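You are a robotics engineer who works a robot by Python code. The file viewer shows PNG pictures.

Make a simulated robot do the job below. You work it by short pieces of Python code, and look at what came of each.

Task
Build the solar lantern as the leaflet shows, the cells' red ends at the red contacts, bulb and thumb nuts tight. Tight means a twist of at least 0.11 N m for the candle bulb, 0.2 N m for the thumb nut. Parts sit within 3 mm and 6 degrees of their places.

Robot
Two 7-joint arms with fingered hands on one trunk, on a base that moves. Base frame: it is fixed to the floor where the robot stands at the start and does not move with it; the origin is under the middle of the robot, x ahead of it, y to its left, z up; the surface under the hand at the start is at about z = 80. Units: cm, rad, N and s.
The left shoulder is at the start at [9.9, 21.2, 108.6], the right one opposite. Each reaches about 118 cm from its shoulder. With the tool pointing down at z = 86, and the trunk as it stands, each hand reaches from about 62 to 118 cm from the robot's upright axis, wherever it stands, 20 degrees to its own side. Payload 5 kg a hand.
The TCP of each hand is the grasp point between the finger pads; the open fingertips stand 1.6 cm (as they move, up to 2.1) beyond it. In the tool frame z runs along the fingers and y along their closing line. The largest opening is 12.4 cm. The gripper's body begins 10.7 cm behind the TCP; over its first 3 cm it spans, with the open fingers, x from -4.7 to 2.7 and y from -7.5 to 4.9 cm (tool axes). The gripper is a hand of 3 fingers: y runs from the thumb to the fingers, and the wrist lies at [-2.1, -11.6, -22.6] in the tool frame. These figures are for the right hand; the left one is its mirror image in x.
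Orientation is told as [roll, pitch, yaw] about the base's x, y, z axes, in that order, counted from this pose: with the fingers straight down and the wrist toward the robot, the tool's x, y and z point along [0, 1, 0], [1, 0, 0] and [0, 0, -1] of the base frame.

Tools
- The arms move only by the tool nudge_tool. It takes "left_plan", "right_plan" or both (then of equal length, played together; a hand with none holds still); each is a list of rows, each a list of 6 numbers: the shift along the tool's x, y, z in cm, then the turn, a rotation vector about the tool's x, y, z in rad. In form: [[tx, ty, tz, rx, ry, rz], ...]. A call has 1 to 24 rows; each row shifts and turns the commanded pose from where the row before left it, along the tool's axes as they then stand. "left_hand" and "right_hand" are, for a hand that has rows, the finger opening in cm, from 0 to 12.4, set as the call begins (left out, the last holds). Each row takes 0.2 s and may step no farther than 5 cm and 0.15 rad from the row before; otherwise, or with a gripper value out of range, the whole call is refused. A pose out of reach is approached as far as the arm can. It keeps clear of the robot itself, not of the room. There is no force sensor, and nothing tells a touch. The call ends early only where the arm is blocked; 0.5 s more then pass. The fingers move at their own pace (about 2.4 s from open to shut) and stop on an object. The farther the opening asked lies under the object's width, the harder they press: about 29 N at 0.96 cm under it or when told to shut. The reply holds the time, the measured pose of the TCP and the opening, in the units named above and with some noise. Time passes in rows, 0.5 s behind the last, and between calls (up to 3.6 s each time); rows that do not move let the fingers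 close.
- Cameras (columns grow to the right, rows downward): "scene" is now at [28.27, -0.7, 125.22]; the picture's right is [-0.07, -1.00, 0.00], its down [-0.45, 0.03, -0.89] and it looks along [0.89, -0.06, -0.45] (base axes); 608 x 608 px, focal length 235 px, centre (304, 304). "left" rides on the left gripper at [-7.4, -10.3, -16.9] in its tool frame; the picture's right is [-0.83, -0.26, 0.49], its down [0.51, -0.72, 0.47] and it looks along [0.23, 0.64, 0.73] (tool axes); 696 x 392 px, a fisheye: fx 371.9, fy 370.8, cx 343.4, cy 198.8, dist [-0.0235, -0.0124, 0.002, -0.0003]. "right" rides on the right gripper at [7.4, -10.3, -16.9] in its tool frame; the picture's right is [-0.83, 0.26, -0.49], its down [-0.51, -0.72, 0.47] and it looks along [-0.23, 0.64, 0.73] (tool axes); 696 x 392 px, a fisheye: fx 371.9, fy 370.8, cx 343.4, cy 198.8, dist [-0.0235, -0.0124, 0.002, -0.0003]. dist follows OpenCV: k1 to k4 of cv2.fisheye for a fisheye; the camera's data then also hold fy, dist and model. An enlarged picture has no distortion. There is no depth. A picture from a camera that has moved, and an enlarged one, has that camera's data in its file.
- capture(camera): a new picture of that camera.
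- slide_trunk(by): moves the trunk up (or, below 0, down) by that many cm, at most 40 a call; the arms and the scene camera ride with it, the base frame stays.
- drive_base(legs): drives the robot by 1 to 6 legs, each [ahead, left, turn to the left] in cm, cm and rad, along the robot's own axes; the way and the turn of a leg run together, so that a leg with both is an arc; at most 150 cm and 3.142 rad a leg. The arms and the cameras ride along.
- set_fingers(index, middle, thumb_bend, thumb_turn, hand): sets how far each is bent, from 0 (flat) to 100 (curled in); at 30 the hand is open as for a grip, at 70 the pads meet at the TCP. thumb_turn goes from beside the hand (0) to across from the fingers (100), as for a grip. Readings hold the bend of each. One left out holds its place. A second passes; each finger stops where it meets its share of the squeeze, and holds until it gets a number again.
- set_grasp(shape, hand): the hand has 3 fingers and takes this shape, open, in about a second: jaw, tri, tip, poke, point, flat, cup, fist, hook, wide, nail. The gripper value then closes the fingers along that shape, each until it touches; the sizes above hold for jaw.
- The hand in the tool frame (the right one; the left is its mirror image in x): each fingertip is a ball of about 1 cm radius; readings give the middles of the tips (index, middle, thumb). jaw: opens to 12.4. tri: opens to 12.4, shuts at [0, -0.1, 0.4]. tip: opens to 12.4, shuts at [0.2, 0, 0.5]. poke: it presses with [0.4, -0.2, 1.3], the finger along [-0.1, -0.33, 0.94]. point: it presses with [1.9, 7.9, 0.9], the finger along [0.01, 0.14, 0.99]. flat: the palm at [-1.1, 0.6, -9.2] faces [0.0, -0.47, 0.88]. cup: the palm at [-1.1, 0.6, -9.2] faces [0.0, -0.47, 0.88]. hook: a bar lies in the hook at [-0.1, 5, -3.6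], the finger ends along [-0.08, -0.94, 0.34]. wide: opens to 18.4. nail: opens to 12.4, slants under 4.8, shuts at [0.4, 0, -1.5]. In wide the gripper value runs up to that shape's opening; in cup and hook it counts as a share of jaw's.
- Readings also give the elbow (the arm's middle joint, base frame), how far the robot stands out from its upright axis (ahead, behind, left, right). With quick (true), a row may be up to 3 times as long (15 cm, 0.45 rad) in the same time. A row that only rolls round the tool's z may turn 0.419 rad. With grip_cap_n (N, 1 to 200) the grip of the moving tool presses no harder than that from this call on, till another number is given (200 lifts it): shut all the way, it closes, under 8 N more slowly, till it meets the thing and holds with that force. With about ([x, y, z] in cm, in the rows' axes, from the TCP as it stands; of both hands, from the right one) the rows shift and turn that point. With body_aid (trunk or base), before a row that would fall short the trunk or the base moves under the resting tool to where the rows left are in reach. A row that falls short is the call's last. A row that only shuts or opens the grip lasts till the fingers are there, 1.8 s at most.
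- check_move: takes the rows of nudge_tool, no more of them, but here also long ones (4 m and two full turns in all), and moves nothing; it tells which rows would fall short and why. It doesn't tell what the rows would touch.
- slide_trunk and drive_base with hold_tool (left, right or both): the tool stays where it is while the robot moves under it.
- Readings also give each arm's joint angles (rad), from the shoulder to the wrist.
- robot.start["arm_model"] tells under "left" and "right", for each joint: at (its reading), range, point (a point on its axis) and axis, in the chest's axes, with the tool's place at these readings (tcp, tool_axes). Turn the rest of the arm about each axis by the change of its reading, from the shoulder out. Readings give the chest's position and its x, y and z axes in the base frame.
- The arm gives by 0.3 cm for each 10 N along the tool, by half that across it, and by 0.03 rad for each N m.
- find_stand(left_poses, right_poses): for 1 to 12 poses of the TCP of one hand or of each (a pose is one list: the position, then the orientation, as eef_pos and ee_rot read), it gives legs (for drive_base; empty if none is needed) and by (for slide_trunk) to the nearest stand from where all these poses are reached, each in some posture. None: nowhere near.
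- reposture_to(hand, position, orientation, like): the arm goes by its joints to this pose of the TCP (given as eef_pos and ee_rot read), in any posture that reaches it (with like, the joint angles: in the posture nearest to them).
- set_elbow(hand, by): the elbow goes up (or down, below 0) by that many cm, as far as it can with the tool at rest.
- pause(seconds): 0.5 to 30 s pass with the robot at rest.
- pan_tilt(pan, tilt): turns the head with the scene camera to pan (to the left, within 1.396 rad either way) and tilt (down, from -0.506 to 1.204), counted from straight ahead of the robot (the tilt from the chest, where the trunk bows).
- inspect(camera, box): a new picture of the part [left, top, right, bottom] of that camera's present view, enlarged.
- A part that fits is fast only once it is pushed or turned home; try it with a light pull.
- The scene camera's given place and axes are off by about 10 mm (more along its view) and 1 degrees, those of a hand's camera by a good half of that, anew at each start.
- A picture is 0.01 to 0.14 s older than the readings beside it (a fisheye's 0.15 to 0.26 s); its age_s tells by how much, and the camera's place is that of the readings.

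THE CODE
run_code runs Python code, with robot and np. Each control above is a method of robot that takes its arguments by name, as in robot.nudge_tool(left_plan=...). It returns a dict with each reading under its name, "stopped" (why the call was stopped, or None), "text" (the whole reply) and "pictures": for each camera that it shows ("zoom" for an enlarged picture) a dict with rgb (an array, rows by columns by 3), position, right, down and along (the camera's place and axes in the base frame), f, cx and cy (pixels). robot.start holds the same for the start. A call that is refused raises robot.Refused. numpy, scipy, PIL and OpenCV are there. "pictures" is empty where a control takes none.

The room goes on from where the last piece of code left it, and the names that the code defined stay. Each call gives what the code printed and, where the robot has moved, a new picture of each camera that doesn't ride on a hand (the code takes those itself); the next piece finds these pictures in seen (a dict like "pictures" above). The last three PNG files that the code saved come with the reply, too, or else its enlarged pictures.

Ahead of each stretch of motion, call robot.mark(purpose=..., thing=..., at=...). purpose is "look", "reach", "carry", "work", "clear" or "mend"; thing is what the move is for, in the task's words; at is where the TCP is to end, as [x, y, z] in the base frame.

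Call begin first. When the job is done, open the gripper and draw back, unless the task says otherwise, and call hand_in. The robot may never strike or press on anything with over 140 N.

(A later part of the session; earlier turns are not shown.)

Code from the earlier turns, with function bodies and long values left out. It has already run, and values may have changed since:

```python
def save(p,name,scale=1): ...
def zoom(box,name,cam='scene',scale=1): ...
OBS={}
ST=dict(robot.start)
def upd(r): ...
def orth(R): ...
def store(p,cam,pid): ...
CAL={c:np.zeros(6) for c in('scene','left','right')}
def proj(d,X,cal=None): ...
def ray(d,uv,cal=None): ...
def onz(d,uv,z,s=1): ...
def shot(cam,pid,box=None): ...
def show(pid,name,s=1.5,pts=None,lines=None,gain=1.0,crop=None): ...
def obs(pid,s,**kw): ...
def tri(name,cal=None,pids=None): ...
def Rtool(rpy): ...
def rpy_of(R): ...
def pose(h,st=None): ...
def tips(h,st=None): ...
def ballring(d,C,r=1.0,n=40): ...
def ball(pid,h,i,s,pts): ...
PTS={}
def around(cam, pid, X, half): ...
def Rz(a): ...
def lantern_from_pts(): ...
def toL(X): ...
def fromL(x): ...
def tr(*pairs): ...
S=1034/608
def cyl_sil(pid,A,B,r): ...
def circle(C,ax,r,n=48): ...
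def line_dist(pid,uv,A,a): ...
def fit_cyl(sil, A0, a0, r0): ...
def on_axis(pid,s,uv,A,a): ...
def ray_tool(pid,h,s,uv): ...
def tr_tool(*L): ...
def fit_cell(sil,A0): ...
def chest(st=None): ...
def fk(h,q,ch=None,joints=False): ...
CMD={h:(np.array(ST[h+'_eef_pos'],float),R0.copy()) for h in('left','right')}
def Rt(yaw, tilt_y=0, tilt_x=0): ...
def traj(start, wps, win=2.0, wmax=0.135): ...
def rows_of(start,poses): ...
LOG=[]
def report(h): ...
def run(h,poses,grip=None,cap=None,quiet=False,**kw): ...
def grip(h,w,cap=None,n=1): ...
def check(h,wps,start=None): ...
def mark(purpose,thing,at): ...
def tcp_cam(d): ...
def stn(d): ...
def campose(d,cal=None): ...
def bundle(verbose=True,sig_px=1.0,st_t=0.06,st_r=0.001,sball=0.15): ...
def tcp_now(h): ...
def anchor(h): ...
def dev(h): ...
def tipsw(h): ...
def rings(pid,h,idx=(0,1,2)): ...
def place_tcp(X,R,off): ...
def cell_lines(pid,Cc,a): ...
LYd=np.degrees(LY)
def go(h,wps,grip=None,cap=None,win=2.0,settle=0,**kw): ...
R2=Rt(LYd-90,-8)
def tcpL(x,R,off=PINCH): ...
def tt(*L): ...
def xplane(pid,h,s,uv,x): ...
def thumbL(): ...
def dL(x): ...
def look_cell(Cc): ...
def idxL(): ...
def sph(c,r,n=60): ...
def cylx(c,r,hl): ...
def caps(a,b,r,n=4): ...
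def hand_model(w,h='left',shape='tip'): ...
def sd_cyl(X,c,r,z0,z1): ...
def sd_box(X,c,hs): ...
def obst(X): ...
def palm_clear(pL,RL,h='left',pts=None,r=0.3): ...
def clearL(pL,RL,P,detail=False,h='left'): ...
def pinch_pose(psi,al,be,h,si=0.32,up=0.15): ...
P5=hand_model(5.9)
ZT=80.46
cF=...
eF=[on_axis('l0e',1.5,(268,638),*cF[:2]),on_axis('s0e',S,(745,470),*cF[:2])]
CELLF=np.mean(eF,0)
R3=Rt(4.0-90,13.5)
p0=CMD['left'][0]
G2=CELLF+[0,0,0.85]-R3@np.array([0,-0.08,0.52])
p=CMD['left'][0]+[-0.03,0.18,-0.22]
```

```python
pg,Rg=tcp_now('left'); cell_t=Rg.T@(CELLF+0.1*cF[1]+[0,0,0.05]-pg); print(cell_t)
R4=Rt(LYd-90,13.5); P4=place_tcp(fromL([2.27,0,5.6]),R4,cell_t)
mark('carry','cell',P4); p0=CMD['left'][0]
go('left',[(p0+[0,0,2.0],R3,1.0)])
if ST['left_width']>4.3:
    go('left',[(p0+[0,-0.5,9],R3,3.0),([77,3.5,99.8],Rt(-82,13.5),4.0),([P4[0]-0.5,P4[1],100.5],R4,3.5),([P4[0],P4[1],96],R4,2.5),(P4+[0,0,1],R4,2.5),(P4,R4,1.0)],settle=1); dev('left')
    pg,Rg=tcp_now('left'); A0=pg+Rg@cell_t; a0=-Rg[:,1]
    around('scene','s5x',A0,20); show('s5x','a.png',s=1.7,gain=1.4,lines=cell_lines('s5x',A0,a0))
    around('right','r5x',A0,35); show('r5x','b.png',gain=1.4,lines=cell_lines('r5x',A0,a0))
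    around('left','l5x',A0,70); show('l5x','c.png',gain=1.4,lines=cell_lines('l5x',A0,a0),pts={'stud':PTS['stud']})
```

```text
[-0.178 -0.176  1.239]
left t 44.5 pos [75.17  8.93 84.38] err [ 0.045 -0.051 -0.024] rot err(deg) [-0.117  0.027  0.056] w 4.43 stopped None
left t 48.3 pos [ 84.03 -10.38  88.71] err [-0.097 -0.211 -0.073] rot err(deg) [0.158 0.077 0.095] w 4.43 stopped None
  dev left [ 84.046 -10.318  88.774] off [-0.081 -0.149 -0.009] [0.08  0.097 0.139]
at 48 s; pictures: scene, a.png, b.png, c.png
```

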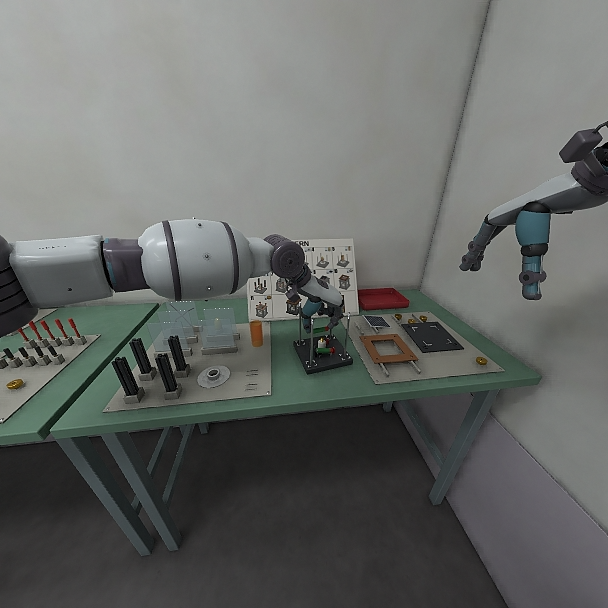

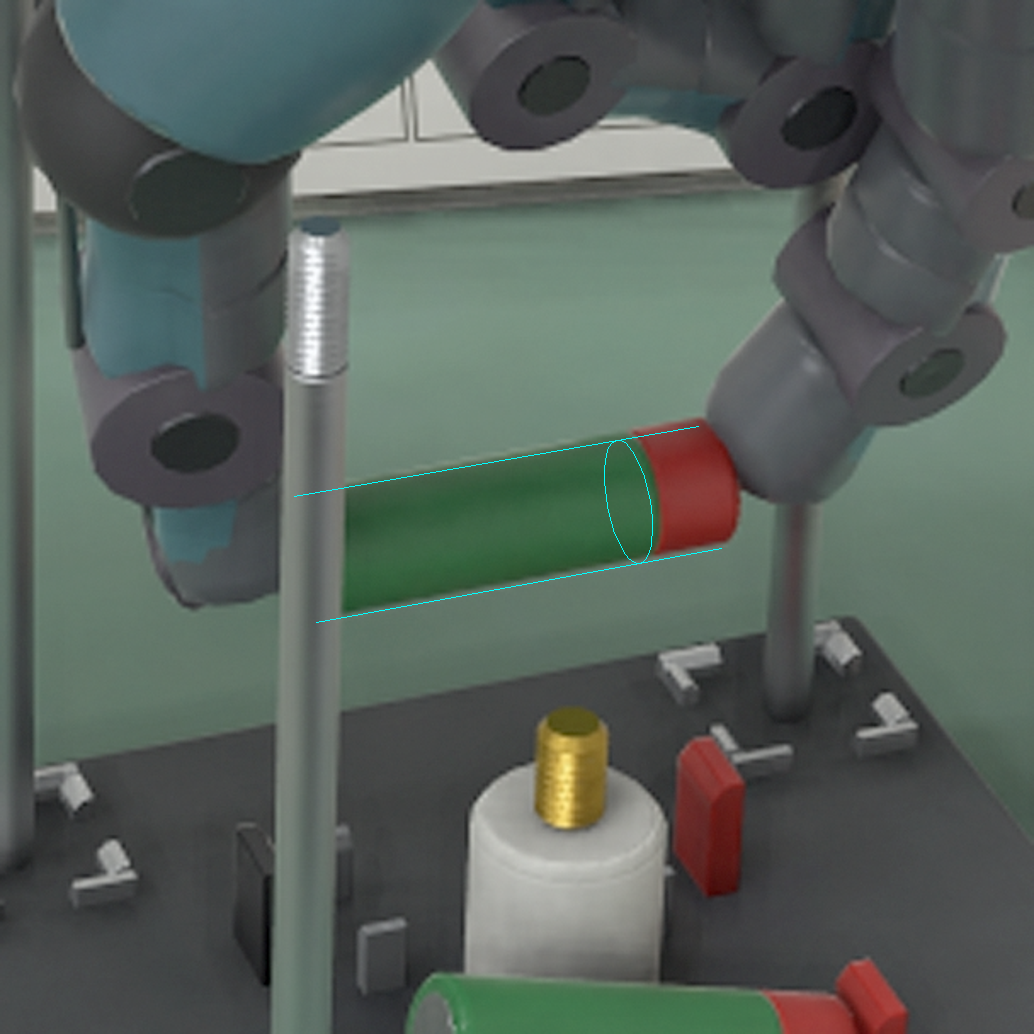

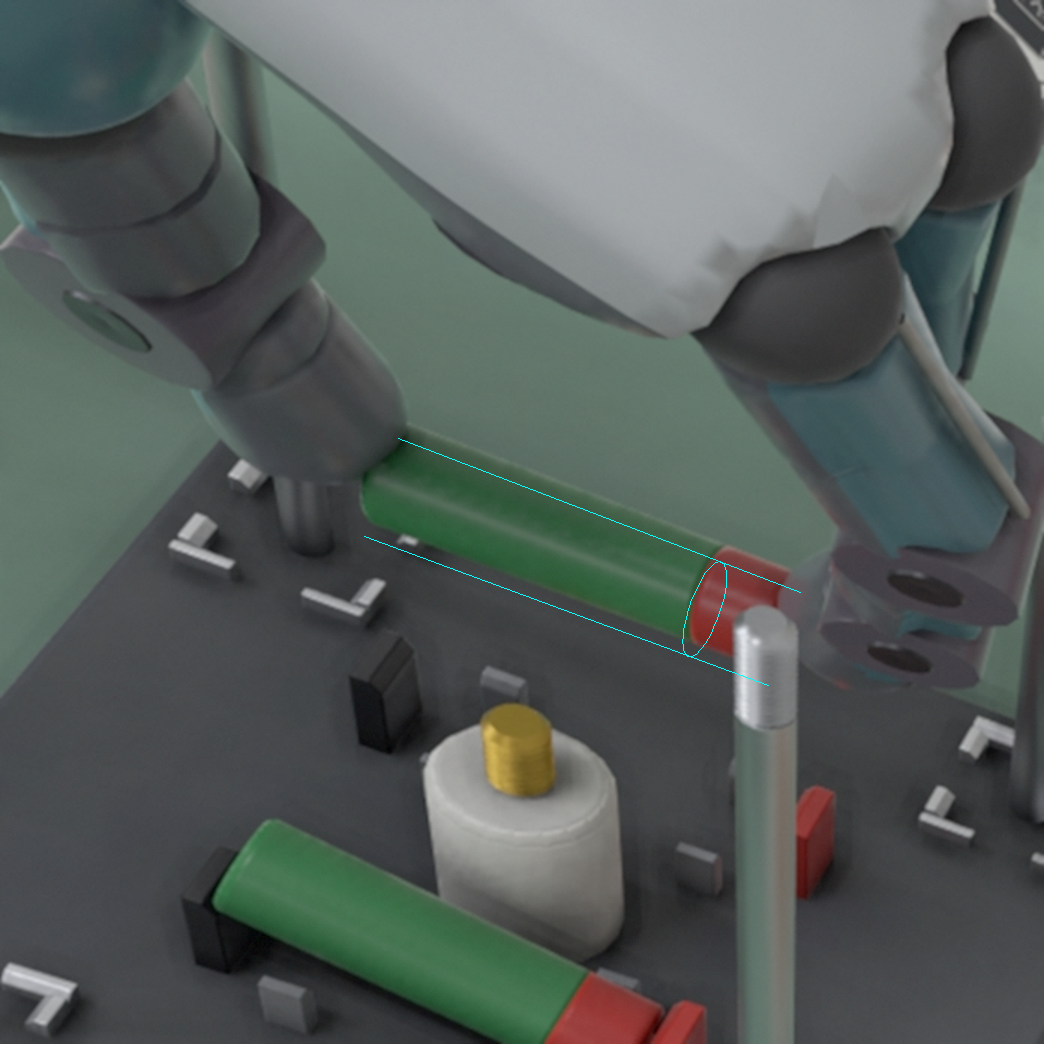

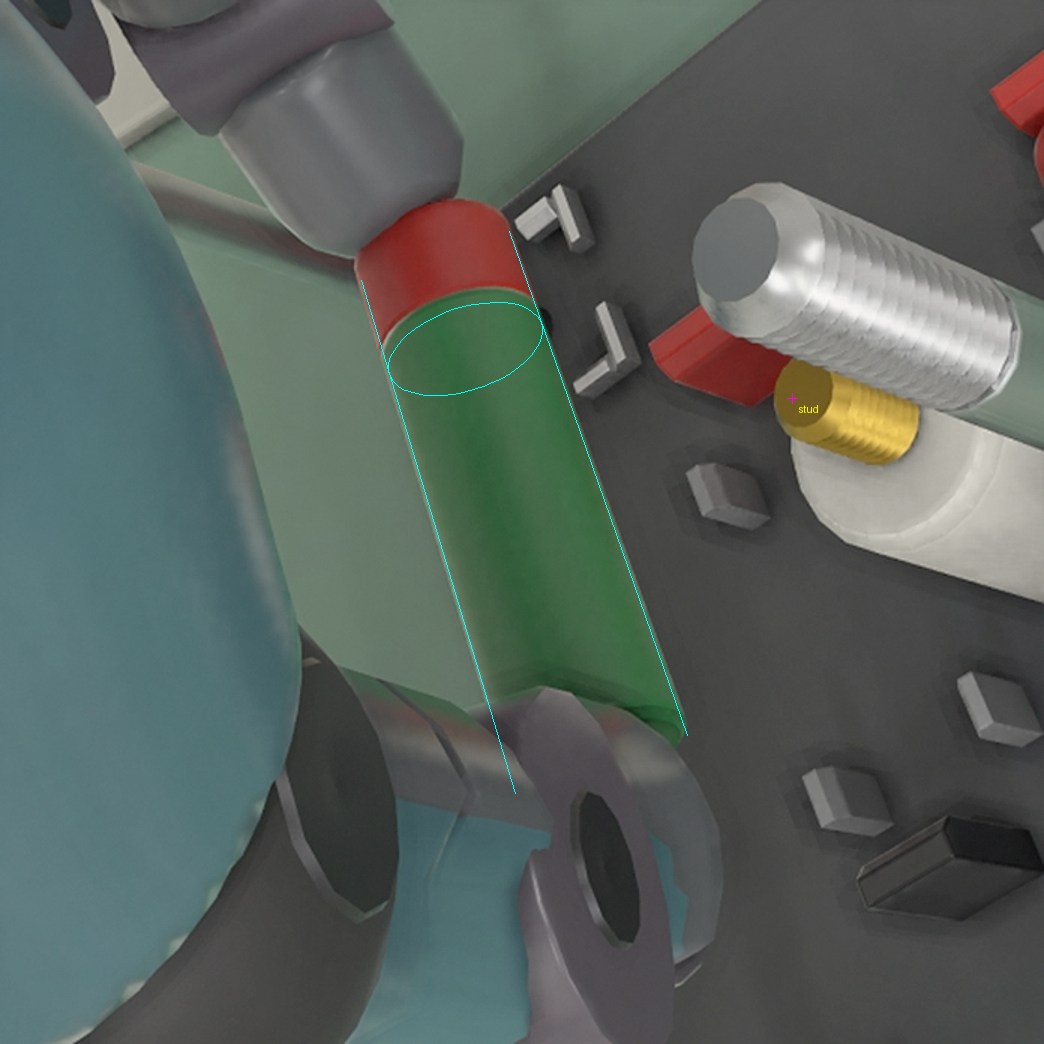

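```python
print('old sleeve',onz('s0e',(562,252),ZT,S))
around('scene','s9',[86,8,84],34); show('s9','a.png',s=1.7,gain=1.3)
around('right','r9',[87,8,84],50); show('r9','b.png',gain=1.3)
old=onz('s0e',(562,252),ZT,S)
path=traj((np.array([79.142,-6.458,85.953]),R2),[(np.array([79.142,-6.458,89.953]),R2,2.0),(np.array([79.142,-5.958,99.45]),R2,4.0),([76,7,98.5],Rt(-83,8),3.5),(G2+[0,0,10],R3,3.0),(G2,R3,1.0)])
Pm=hand_model(6.0); allp=np.vstack(list(Pm.values()))
print([round(float(sd_cyl(p+allp@R.T,old,1.7,ZT,ZT+7.2).min()),1) for p,R in path])
for h,c,s in LOG[-7:]: print(s['time_s'],s['left_eef_pos'],s['left_bend'],s['left_elbow'])
```

```text
old sleeve [80.533  9.315 80.46 ]
[7.9, 8.1, 8.9, 10.5, 12.3, 12.6, 11.2, 10.2, 9.7, 8.5, 6.6, 5.4, 4.7, 4.2, 3.9, 3.8, 3.8, 3.0, 2.4, 2.0, 2.0, 2.0, 2.0]
35.8 [79.11, -6.52, 85.87] [66.0, 93.0, 66.0, 100.0] [53.4, 40.94, 110.29]
38.8 [75.21, 8.74, 92.41] [65.0, 93.0, 66.0, 100.0] [43.54, 54.74, 113.14]
41.2 [75.21, 8.7, 82.76] [49.0, 93.0, 51.0, 100.0] [44.09, 55.06, 109.7]
41.8 [75.2, 8.91, 82.34] [49.0, 93.0, 51.0, 100.0] [43.88, 55.01, 109.38]
43.3 [75.2, 8.9, 82.36] [55.0, 96.0, 55.0, 100.0] [44.12, 54.86, 109.51]
44.5 [75.17, 8.93, 84.38] [55.0, 100.0, 56.0, 100.0] [43.74, 55.12, 109.94]
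48.3 [84.03, -10.38, 88.71] [55.0, 100.0, 56.0, 100.0] [54.74, 37.59, 114.53]
at 48 s; pictures: a.png, b.png
```

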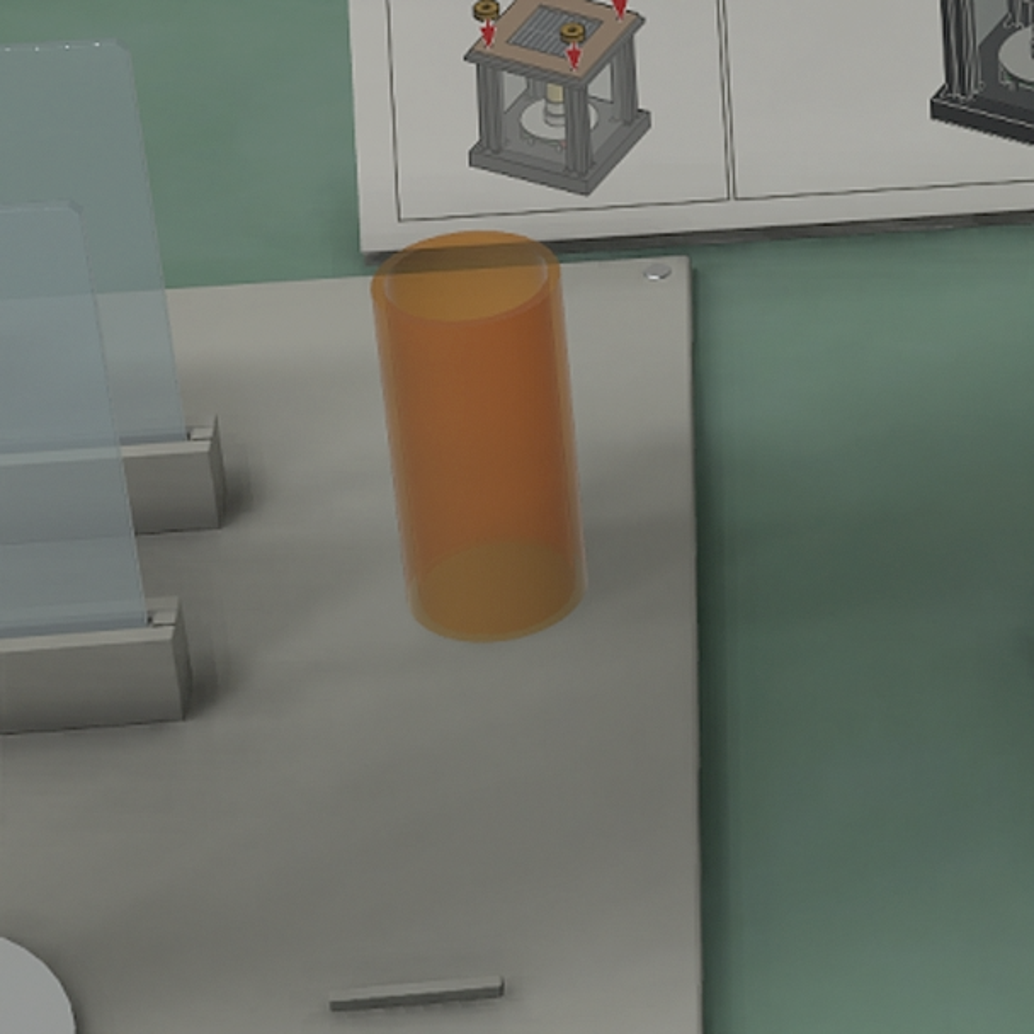

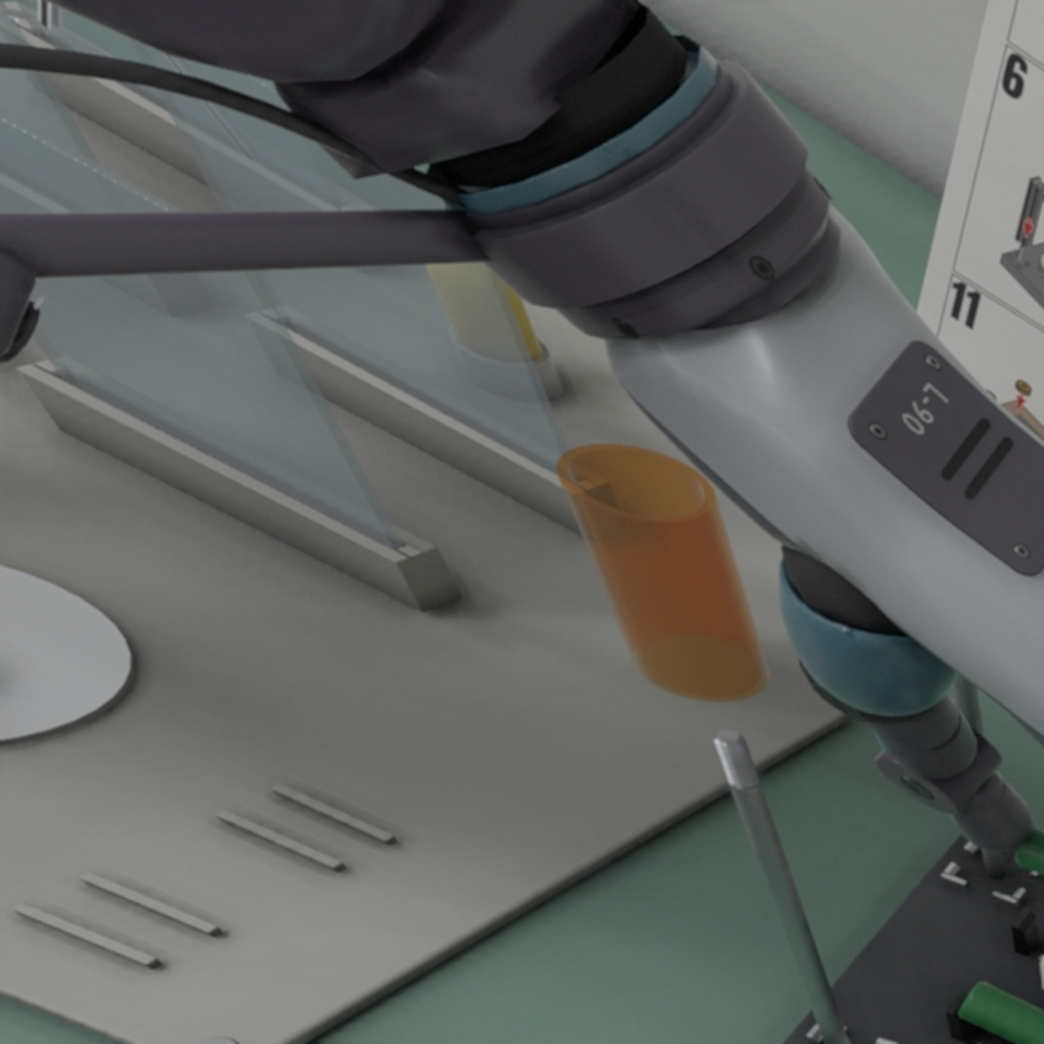

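```python
obs('l5x',1.5,stud=(803,395),tNL=(736,249)); obs('s5x',S,stud=(572,722),tNL=(320,227)); obs('r5x',1.5,stud=(516,727),tNR=(765,620))
bundle(verbose=False); LC,LY=lantern_from_pts(); LYd=np.degrees(LY); print(LC,LYd,toL(PTS['stud']))
pg,Rg=tcp_now('left'); A0=pg+Rg@cell_t
c=fit_cyl([('s5x',S,[(350,482),(630,432),(345,611),(655,553)]),('l5x',1.5,[(385,350),(483,700),(535,302),(684,732)]),('r5x',1.5,[(410,428),(722,547),(378,525),(692,640)])],A0,Rz(LY)[:,1],0.71)
print(toL(A0),toL(c[0]),c[1]@Rz(LY),c[2],c[3])
for a in(('r5x',1.5,(708,593)),('s5x',S,(645,492)),('l5x',1.5,(460,327))): print(toL(on_axis(*a,c[0],c[1])+1.395*c[1]))
print('blk',[toL(onz('l5x',uv,LC[2],1.5)) for uv in((960,921),(1044,868))],'red',toL(onz('l5x',(752,407),LC[2],1.5)),'pegs',[toL(onz('l5x',uv,LC[2],1.5)) for uv in((893,824),(770,516),(1040,735))])
print('r5x blk',[toL(onz('r5x',uv,LC[2],1.5)) for uv in((360,745),(389,752),(422,706))],'s5x red',[toL(onz('s5x',uv,LC[2],S)) for uv in((708,895),(738,890))])
```

```text
cost 129.11287239548417 rb [0.911 1.094]
scene [ 0.972  0.875 -1.281] [ 0.07  -0.004 -0.29 ] sd [0.142 0.099 0.082]
left [-0.287  0.088  0.189] [ 0.302 -0.894  0.335] sd [0.05  0.054 0.084]
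right [ 0.016 -0.591  0.142] [-0.06  -0.082 -0.216] sd [0.107 0.079 0.134]
['left', '47.7', '20.02', '123.42'] [ 0.047  0.013 -0.036] [ 0.01  -0.03   0.014] sd 
['left', '64.73', '18.41', '99.88'] [-0.076  0.005 -0.015] [ 0.005  0.021 -0.014] sd 
['left', '70.71', '-3.17', '103.49'] [0.069 0.008 0.045] [0.011 0.018 0.002] sd 
['left', '72.42', '-2.48', '106.25'] [-0.054  0.081 -0.002] [ 0.025 -0.018  0.007] sd 
['right', '55.43', '-32.58', '126.97'] [ 0.008 -0.01   0.037] [-0.009  0.006  0.004] sd 
['right', '55.44', '-32.58', '126.96'] [ 0.016 -0.011  0.006] [-0.004 -0.01  -0.008] sd 
['right', '55.49', '-32.62', '127.02'] [-0.021 -0.016 -0.03 ] [-0.     0.004 -0.005] sd 
['scene', '28.2', '-0.7', '125.46'] [-0.135  0.076 -0.098] [0.04  2.768 0.058] sd 
['scene', '28.22', '-0.69', '125.34'] [ 0.023 -0.013  0.017] [-0.009 -0.03  -0.01 ] sd 
['scene', '28.23', '-0.7', '125.34'] [ 0.012 -0.011  0.023] [-0.009 -0.025 -0.008] sd 
['scene', '28.27', '-0.7', '125.22'] [ 0.034 -0.023  0.002] [-0.013 -0.027 -0.019] sd 
['scene', '28.34', '-0.7', '124.99'] [ 0.018 -0.021  0.035] [-0.007 -0.037 -0.016] sd 
[ 82.015 -10.534  81.898] 14.325480533710031 [ 0.034 -0.023  4.299]
[ 2.136 -0.115  5.63 ] [ 2.355 -0.115  5.547] [ 0.02  1.   -0.02] 0.703064552454824 [-0.013 -0.018  0.013  0.008 -0.047 -0.004  0.042  0.049  0.028  0.054 -0.034 -0.077]
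[ 2.356 -0.079  5.546]
[ 2.35  -0.383  5.553]
[ 2.348 -0.437  5.554]
blk [array([2.842, 2.882, 0.   ]), array([1.839, 2.846, 0.   ])] red [ 2.829 -2.692  0.   ] pegs [array([3.117, 1.815, 0.   ]), array([ 3.117, -1.535,  0.   ]), array([1.332, 1.811, 0.   ])]
r5x blk [array([1.922, 2.988, 0.   ]), array([1.977, 2.642, 0.   ]), array([2.99 , 2.648, 0.   ])] s5x red [array([ 1.942, -2.693,  0.   ]), array([ 1.924, -3.07 ,  0.   ])]
at 48 s; pictures: none, as the robot has not moved
```

```python
del OBS[('s2','rvL_NR')]
for k in list(CAL):
    if not isinstance(k,str): del CAL[k]
bundle(verbose=False); LC,LY=lantern_from_pts(); LYd=np.degrees(LY); print(LC,LYd,toL(PTS['stud']))
c=fit_cyl([('s5x',S,[(350,482),(630,432),(345,611),(655,553)]),('l5x',1.5,[(385,350),(483,700),(535,302),(684,732)]),('r5x',1.5,[(410,428),(722,547),(378,525),(692,640)])],A0,Rz(LY)[:,1],0.71)
print(toL(A0),toL(c[0]),c[1]@Rz(LY),c[2],c[3])
for a in(('r5x',1.5,(708,593)),('s5x',S,(645,492)),('l5x',1.5,(460,327))): print(toL(on_axis(*a,c[0],c[1])+1.395*c[1]))
print('blk',[toL(onz('l5x',uv,LC[2],1.5)) for uv in((960,921),(1044,868))],'red',toL(onz('l5x',(752,407),LC[2],1.5)),'pegs',[toL(onz('l5x',uv,LC[2],1.5)) for uv in((893,824),(770,516),(1040,735))])
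print('r5x blk',[toL(onz('r5x',uv,LC[2],1.5)) for uv in((360,745),(389,752),(422,706))],'s5x red',[toL(onz('s5x',uv,LC[2],S)) for uv in((708,895),(738,890))])
def contact_lines(u):
    out=[]
    for sg in(1,-1):
        for vv in(2.58,2.96): out.append([fromL([u-0.5,sg*vv,0]),fromL([u+0.5,sg*vv,0]),fromL([u+0.5,sg*vv,1.42]),fromL([u-0.5,sg*vv,1.42]),fromL([u-0.5,sg*vv,0])])
    return out
Xc=c[0]+c[1]*(-0.2+0.115)
for pid,nm,s in(('s5x','a.png',1.7),('r5x','b.png',1.5),('l5x','c.png',1.5)): show(pid,nm,s=s,gain=1.4,lines=cell_lines(pid,Xc,c[1])+contact_lines(2.27),pts={'stud':PTS['stud']})
```

```text
cost 28.691922533021376 rb [0.911 1.095]
scene [ 0.978  0.852 -1.243] [ 0.108  0.022 -0.284] sd [0.142 0.099 0.081]
left [-0.287  0.085  0.184] [ 0.3   -0.892  0.341] sd [0.05  0.054 0.084]
right [ 0.012 -0.594  0.136] [-0.065 -0.077 -0.212] sd [0.107 0.079 0.134]
['left', '47.7', '20.02', '123.42'] [ 0.047  0.015 -0.033] [ 0.011 -0.033  0.015] sd 
['left', '64.73', '18.41', '99.88'] [-0.087  0.009 -0.019] [ 0.007  0.023 -0.015] sd 
['left', '70.71', '-3.17', '103.49'] [0.071 0.006 0.047] [0.011 0.019 0.001] sd 
['left', '72.42', '-2.48', '106.25'] [-0.053  0.078 -0.003] [ 0.026 -0.018  0.006] sd 
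['right', '55.43', '-32.58', '126.97'] [ 0.009 -0.009  0.036] [-0.009  0.006  0.004] sd 
['right', '55.44', '-32.58', '126.96'] [ 0.016 -0.011  0.006] [-0.004 -0.01  -0.008] sd 
['right', '55.49', '-32.62', '127.02'] [-0.022 -0.015 -0.03 ] [ 0.     0.004 -0.005] sd 
['scene', '28.22', '-0.69', '125.34'] [-0.003  0.005 -0.005] [0.002 0.003 0.005] sd 
['scene', '28.23', '-0.7', '125.34'] [-0.001  0.003 -0.   ] [0.002 0.002 0.002] sd 
['scene', '28.27', '-0.7', '125.22'] [-0.007 -0.004 -0.008] [-0.006  0.005 -0.001] sd 
['scene', '28.34', '-0.7', '124.99'] [ 0.006 -0.007  0.011] [ 0.002 -0.011 -0.005] sd 
[ 82.012 -10.535  81.902] 14.318561142401089 [ 0.035 -0.022  4.301]
[ 2.139 -0.115  5.625] [ 2.342 -0.115  5.566] [ 0.02  1.   -0.02] 0.7024570600075591 [-0.013 -0.018  0.012  0.008 -0.047 -0.003  0.042  0.047  0.027  0.052 -0.033 -0.075]
[ 2.343 -0.085  5.566]
[ 2.337 -0.38   5.572]
[ 2.336 -0.424  5.573]
blk [array([2.844, 2.882, 0.   ]), array([1.841, 2.846, 0.   ])] red [ 2.832 -2.692  0.   ] pegs [array([3.119, 1.815, 0.   ]), array([ 3.119, -1.535,  0.   ]), array([1.334, 1.81 , 0.   ])]
r5x blk [array([1.924, 2.988, 0.   ]), array([1.978, 2.643, 0.   ]), array([2.991, 2.648, 0.   ])] s5x red [array([ 1.961, -2.704,  0.   ]), array([ 1.943, -3.08 ,  0.   ])]
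at 48 s; pictures: a.png, b.png, c.png
```

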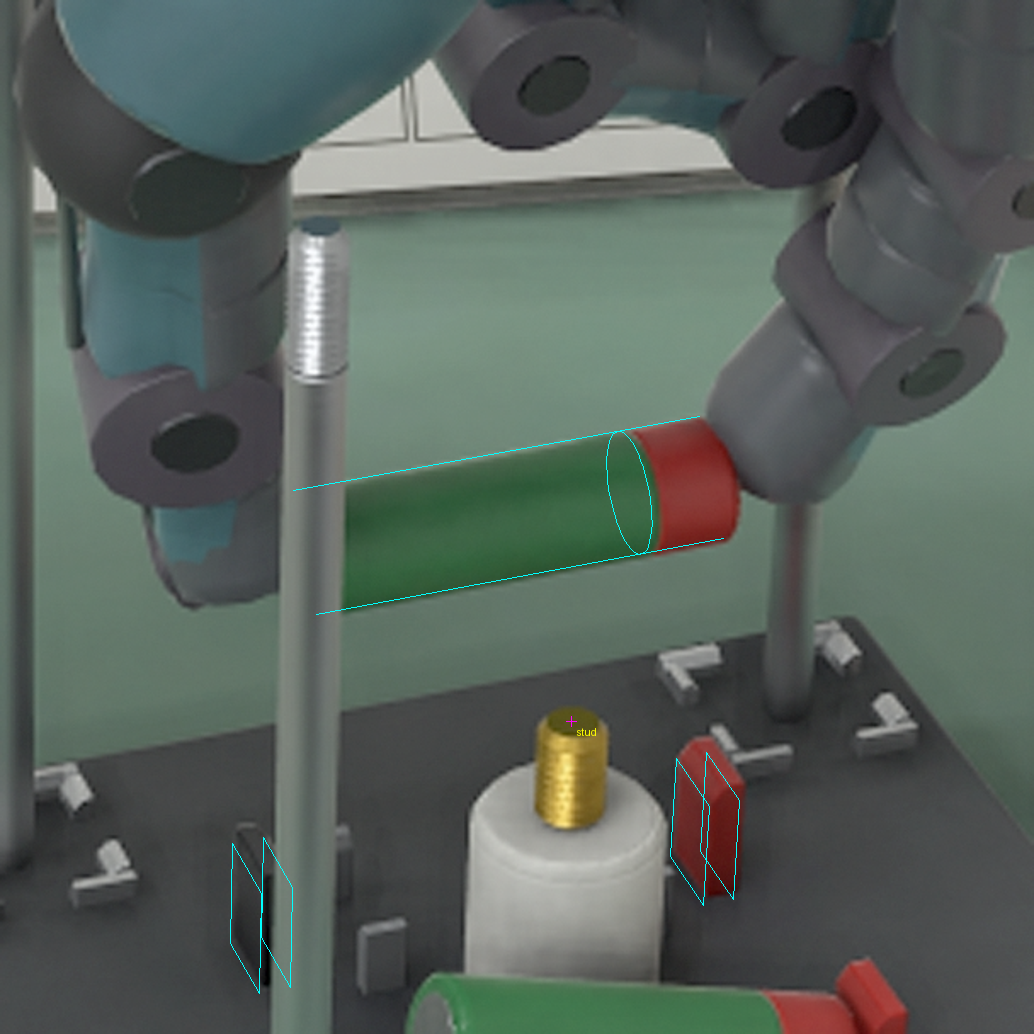

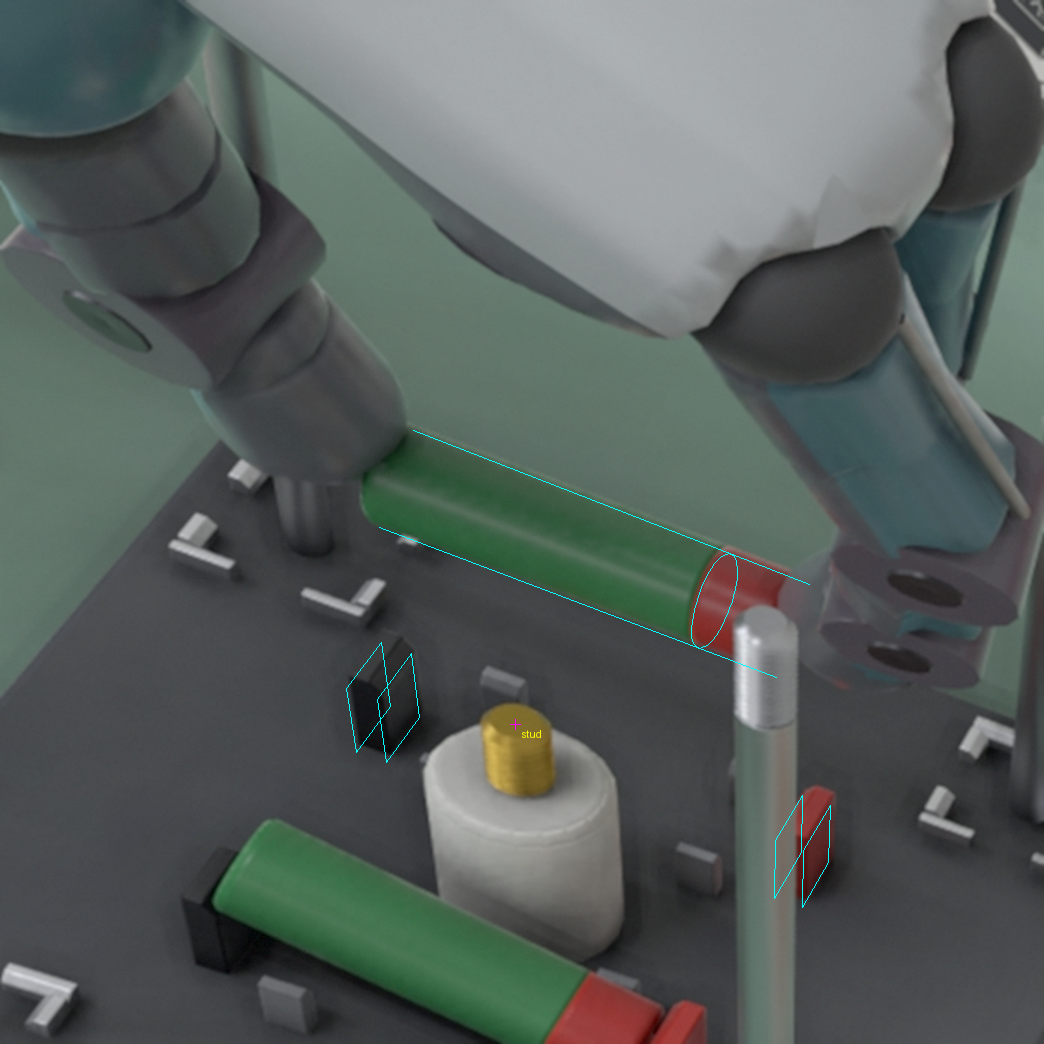

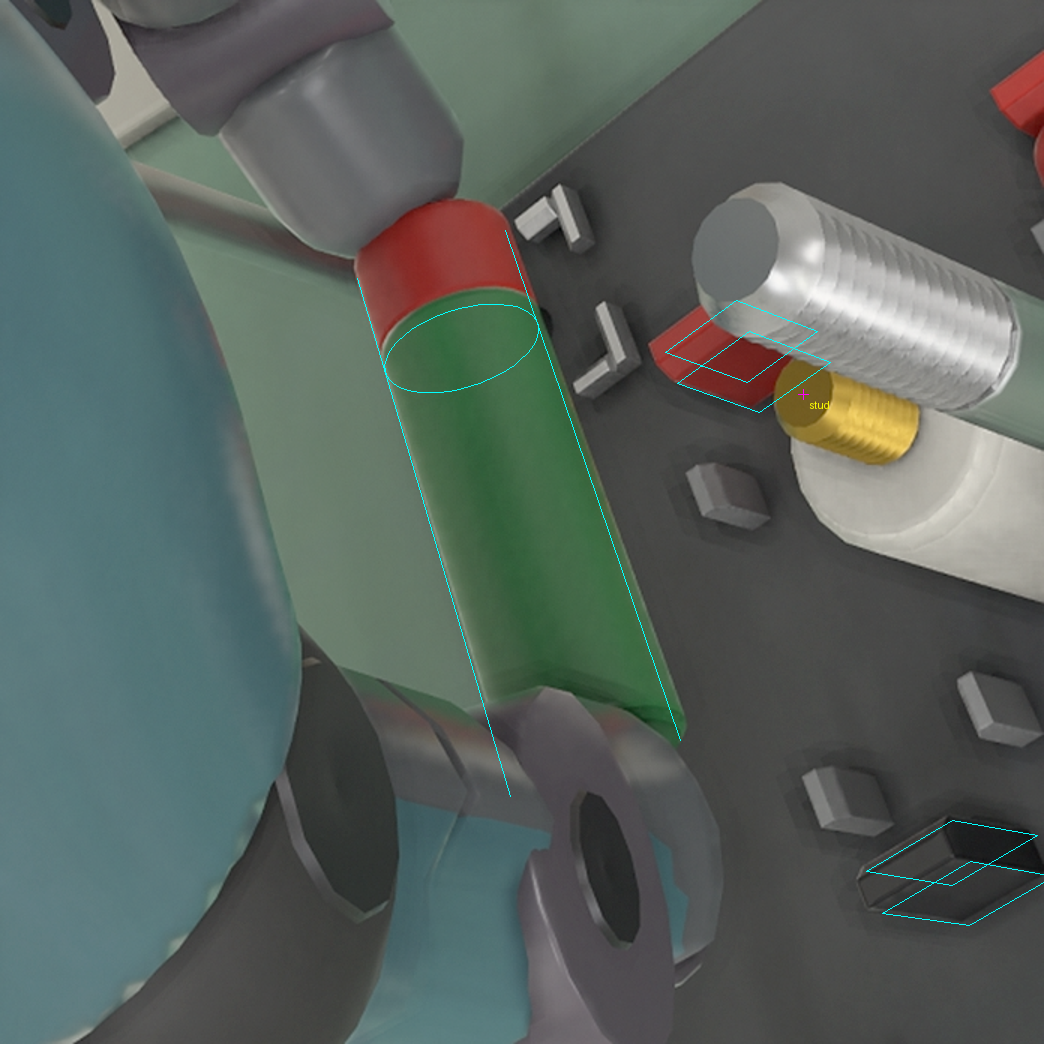

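```python
ZB=0.1  # the base's top lies 1 mm over the plane fitted to its rounded corners
LC=LC+[0,0,ZB]
p=CMD['left'][0]+dL([-0.05,0.3,2.85-5.47])
mark('carry','cell',p)
go('left',[(p+[0,0,0.6],None,1.2),(p,None,0.5)],settle=2); dev('left'); print(ST['left_fingertips'])
A0=fromL([2.27,0,2.85]); a0=Rz(LY)[:,1]
def three(tag,A0,ln,hs=(18,32,70),own='left'):
    oth='right' if own=='left' else 'left'
    for cam,nm,s,hf in(('scene','a.png',1.7,hs[0]),(oth,'b.png',1.5,hs[1]),(own,'c.png',1.5,hs[2])):
        pid=cam[0]+tag; around(cam,pid,A0,hf); show(pid,nm,s=s,gain=1.4,lines=ln(pid))
three('10',A0,lambda pid:cell_lines(pid,A0,a0)+contact_lines(2.27))
```

```text
left t 49.8 pos [ 83.92 -10.01  86.16] err [-0.084 -0.119 -0.003] rot err(deg) [0.129 0.188 0.096] w 4.43 stopped None
  dev left [ 84.078 -10.001  86.164] off [ 0.074 -0.111  0.001] [0.102 0.17  0.145]
[[-0.1, 3.22, 0.43], [1.23, -0.32, -7.13], [-0.02, -3.43, 0.42]]
at 50 s; pictures: scene, a.png, b.png, c.png
```

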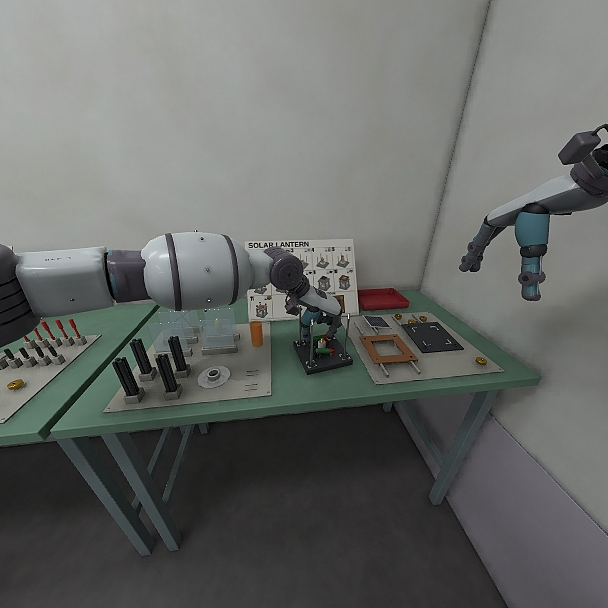

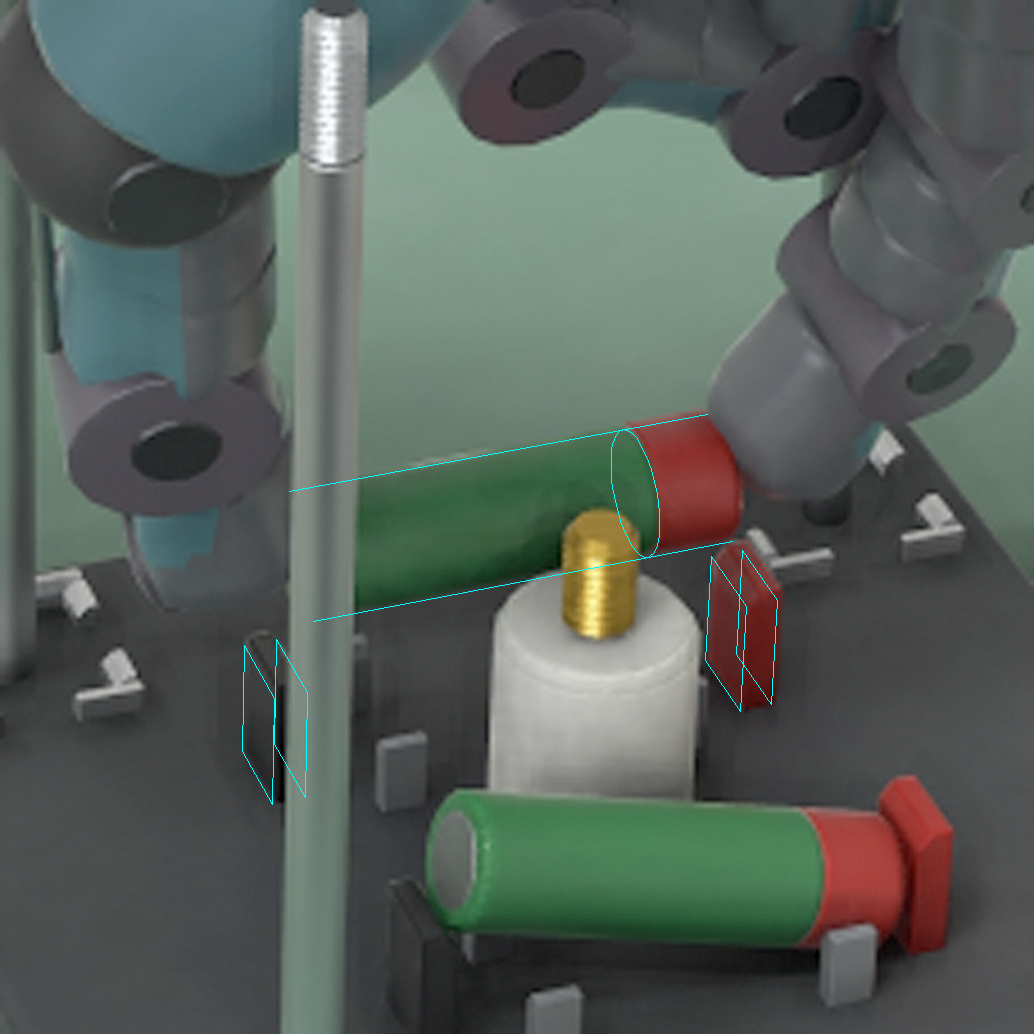

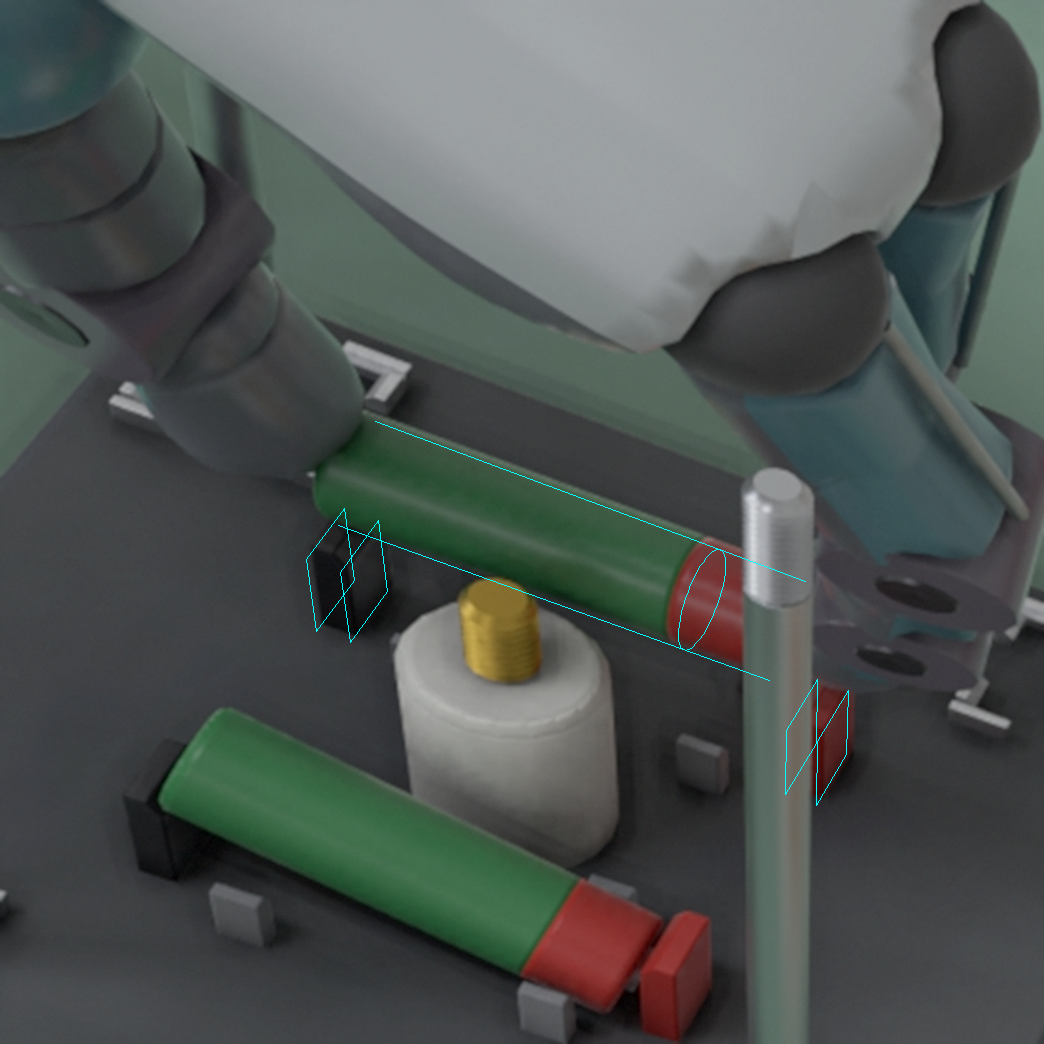

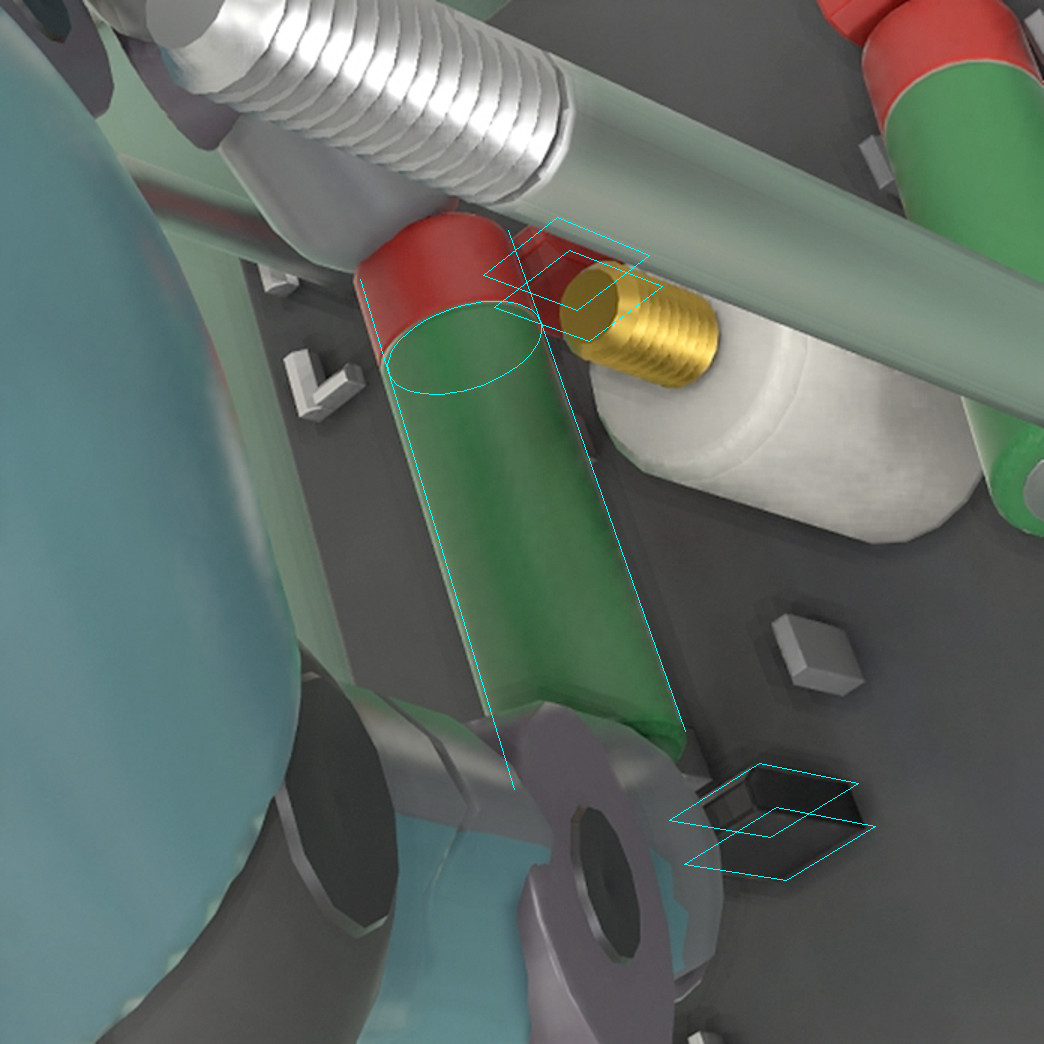

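```python
p=CMD['left'][0]+dL([0.02,-0.06,-1.12])
mark('carry','cell',p)
go('left',[(p,None,0.35)],win=1.0,settle=2); dev('left'); print(ST['left_fingertips'])
A0=fromL([2.3,-0.03,1.75])
three('11',A0,lambda pid:cell_lines(pid,A0,a0))
```

```text
left t 51.3 pos [ 84.04 -10.06  85.03] err [ 0.001 -0.116 -0.013] rot err(deg) [0.129 0.188 0.096] w 4.42 stopped None
  dev left [ 83.933 -10.078  85.133] off [-0.106 -0.135  0.09 ] [0.107 0.17  0.023]
[[-0.1, 3.22, 0.43], [1.23, -0.32, -7.13], [-0.02, -3.43, 0.42]]
at 51 s; pictures: scene, a.png, b.png, c.png
```

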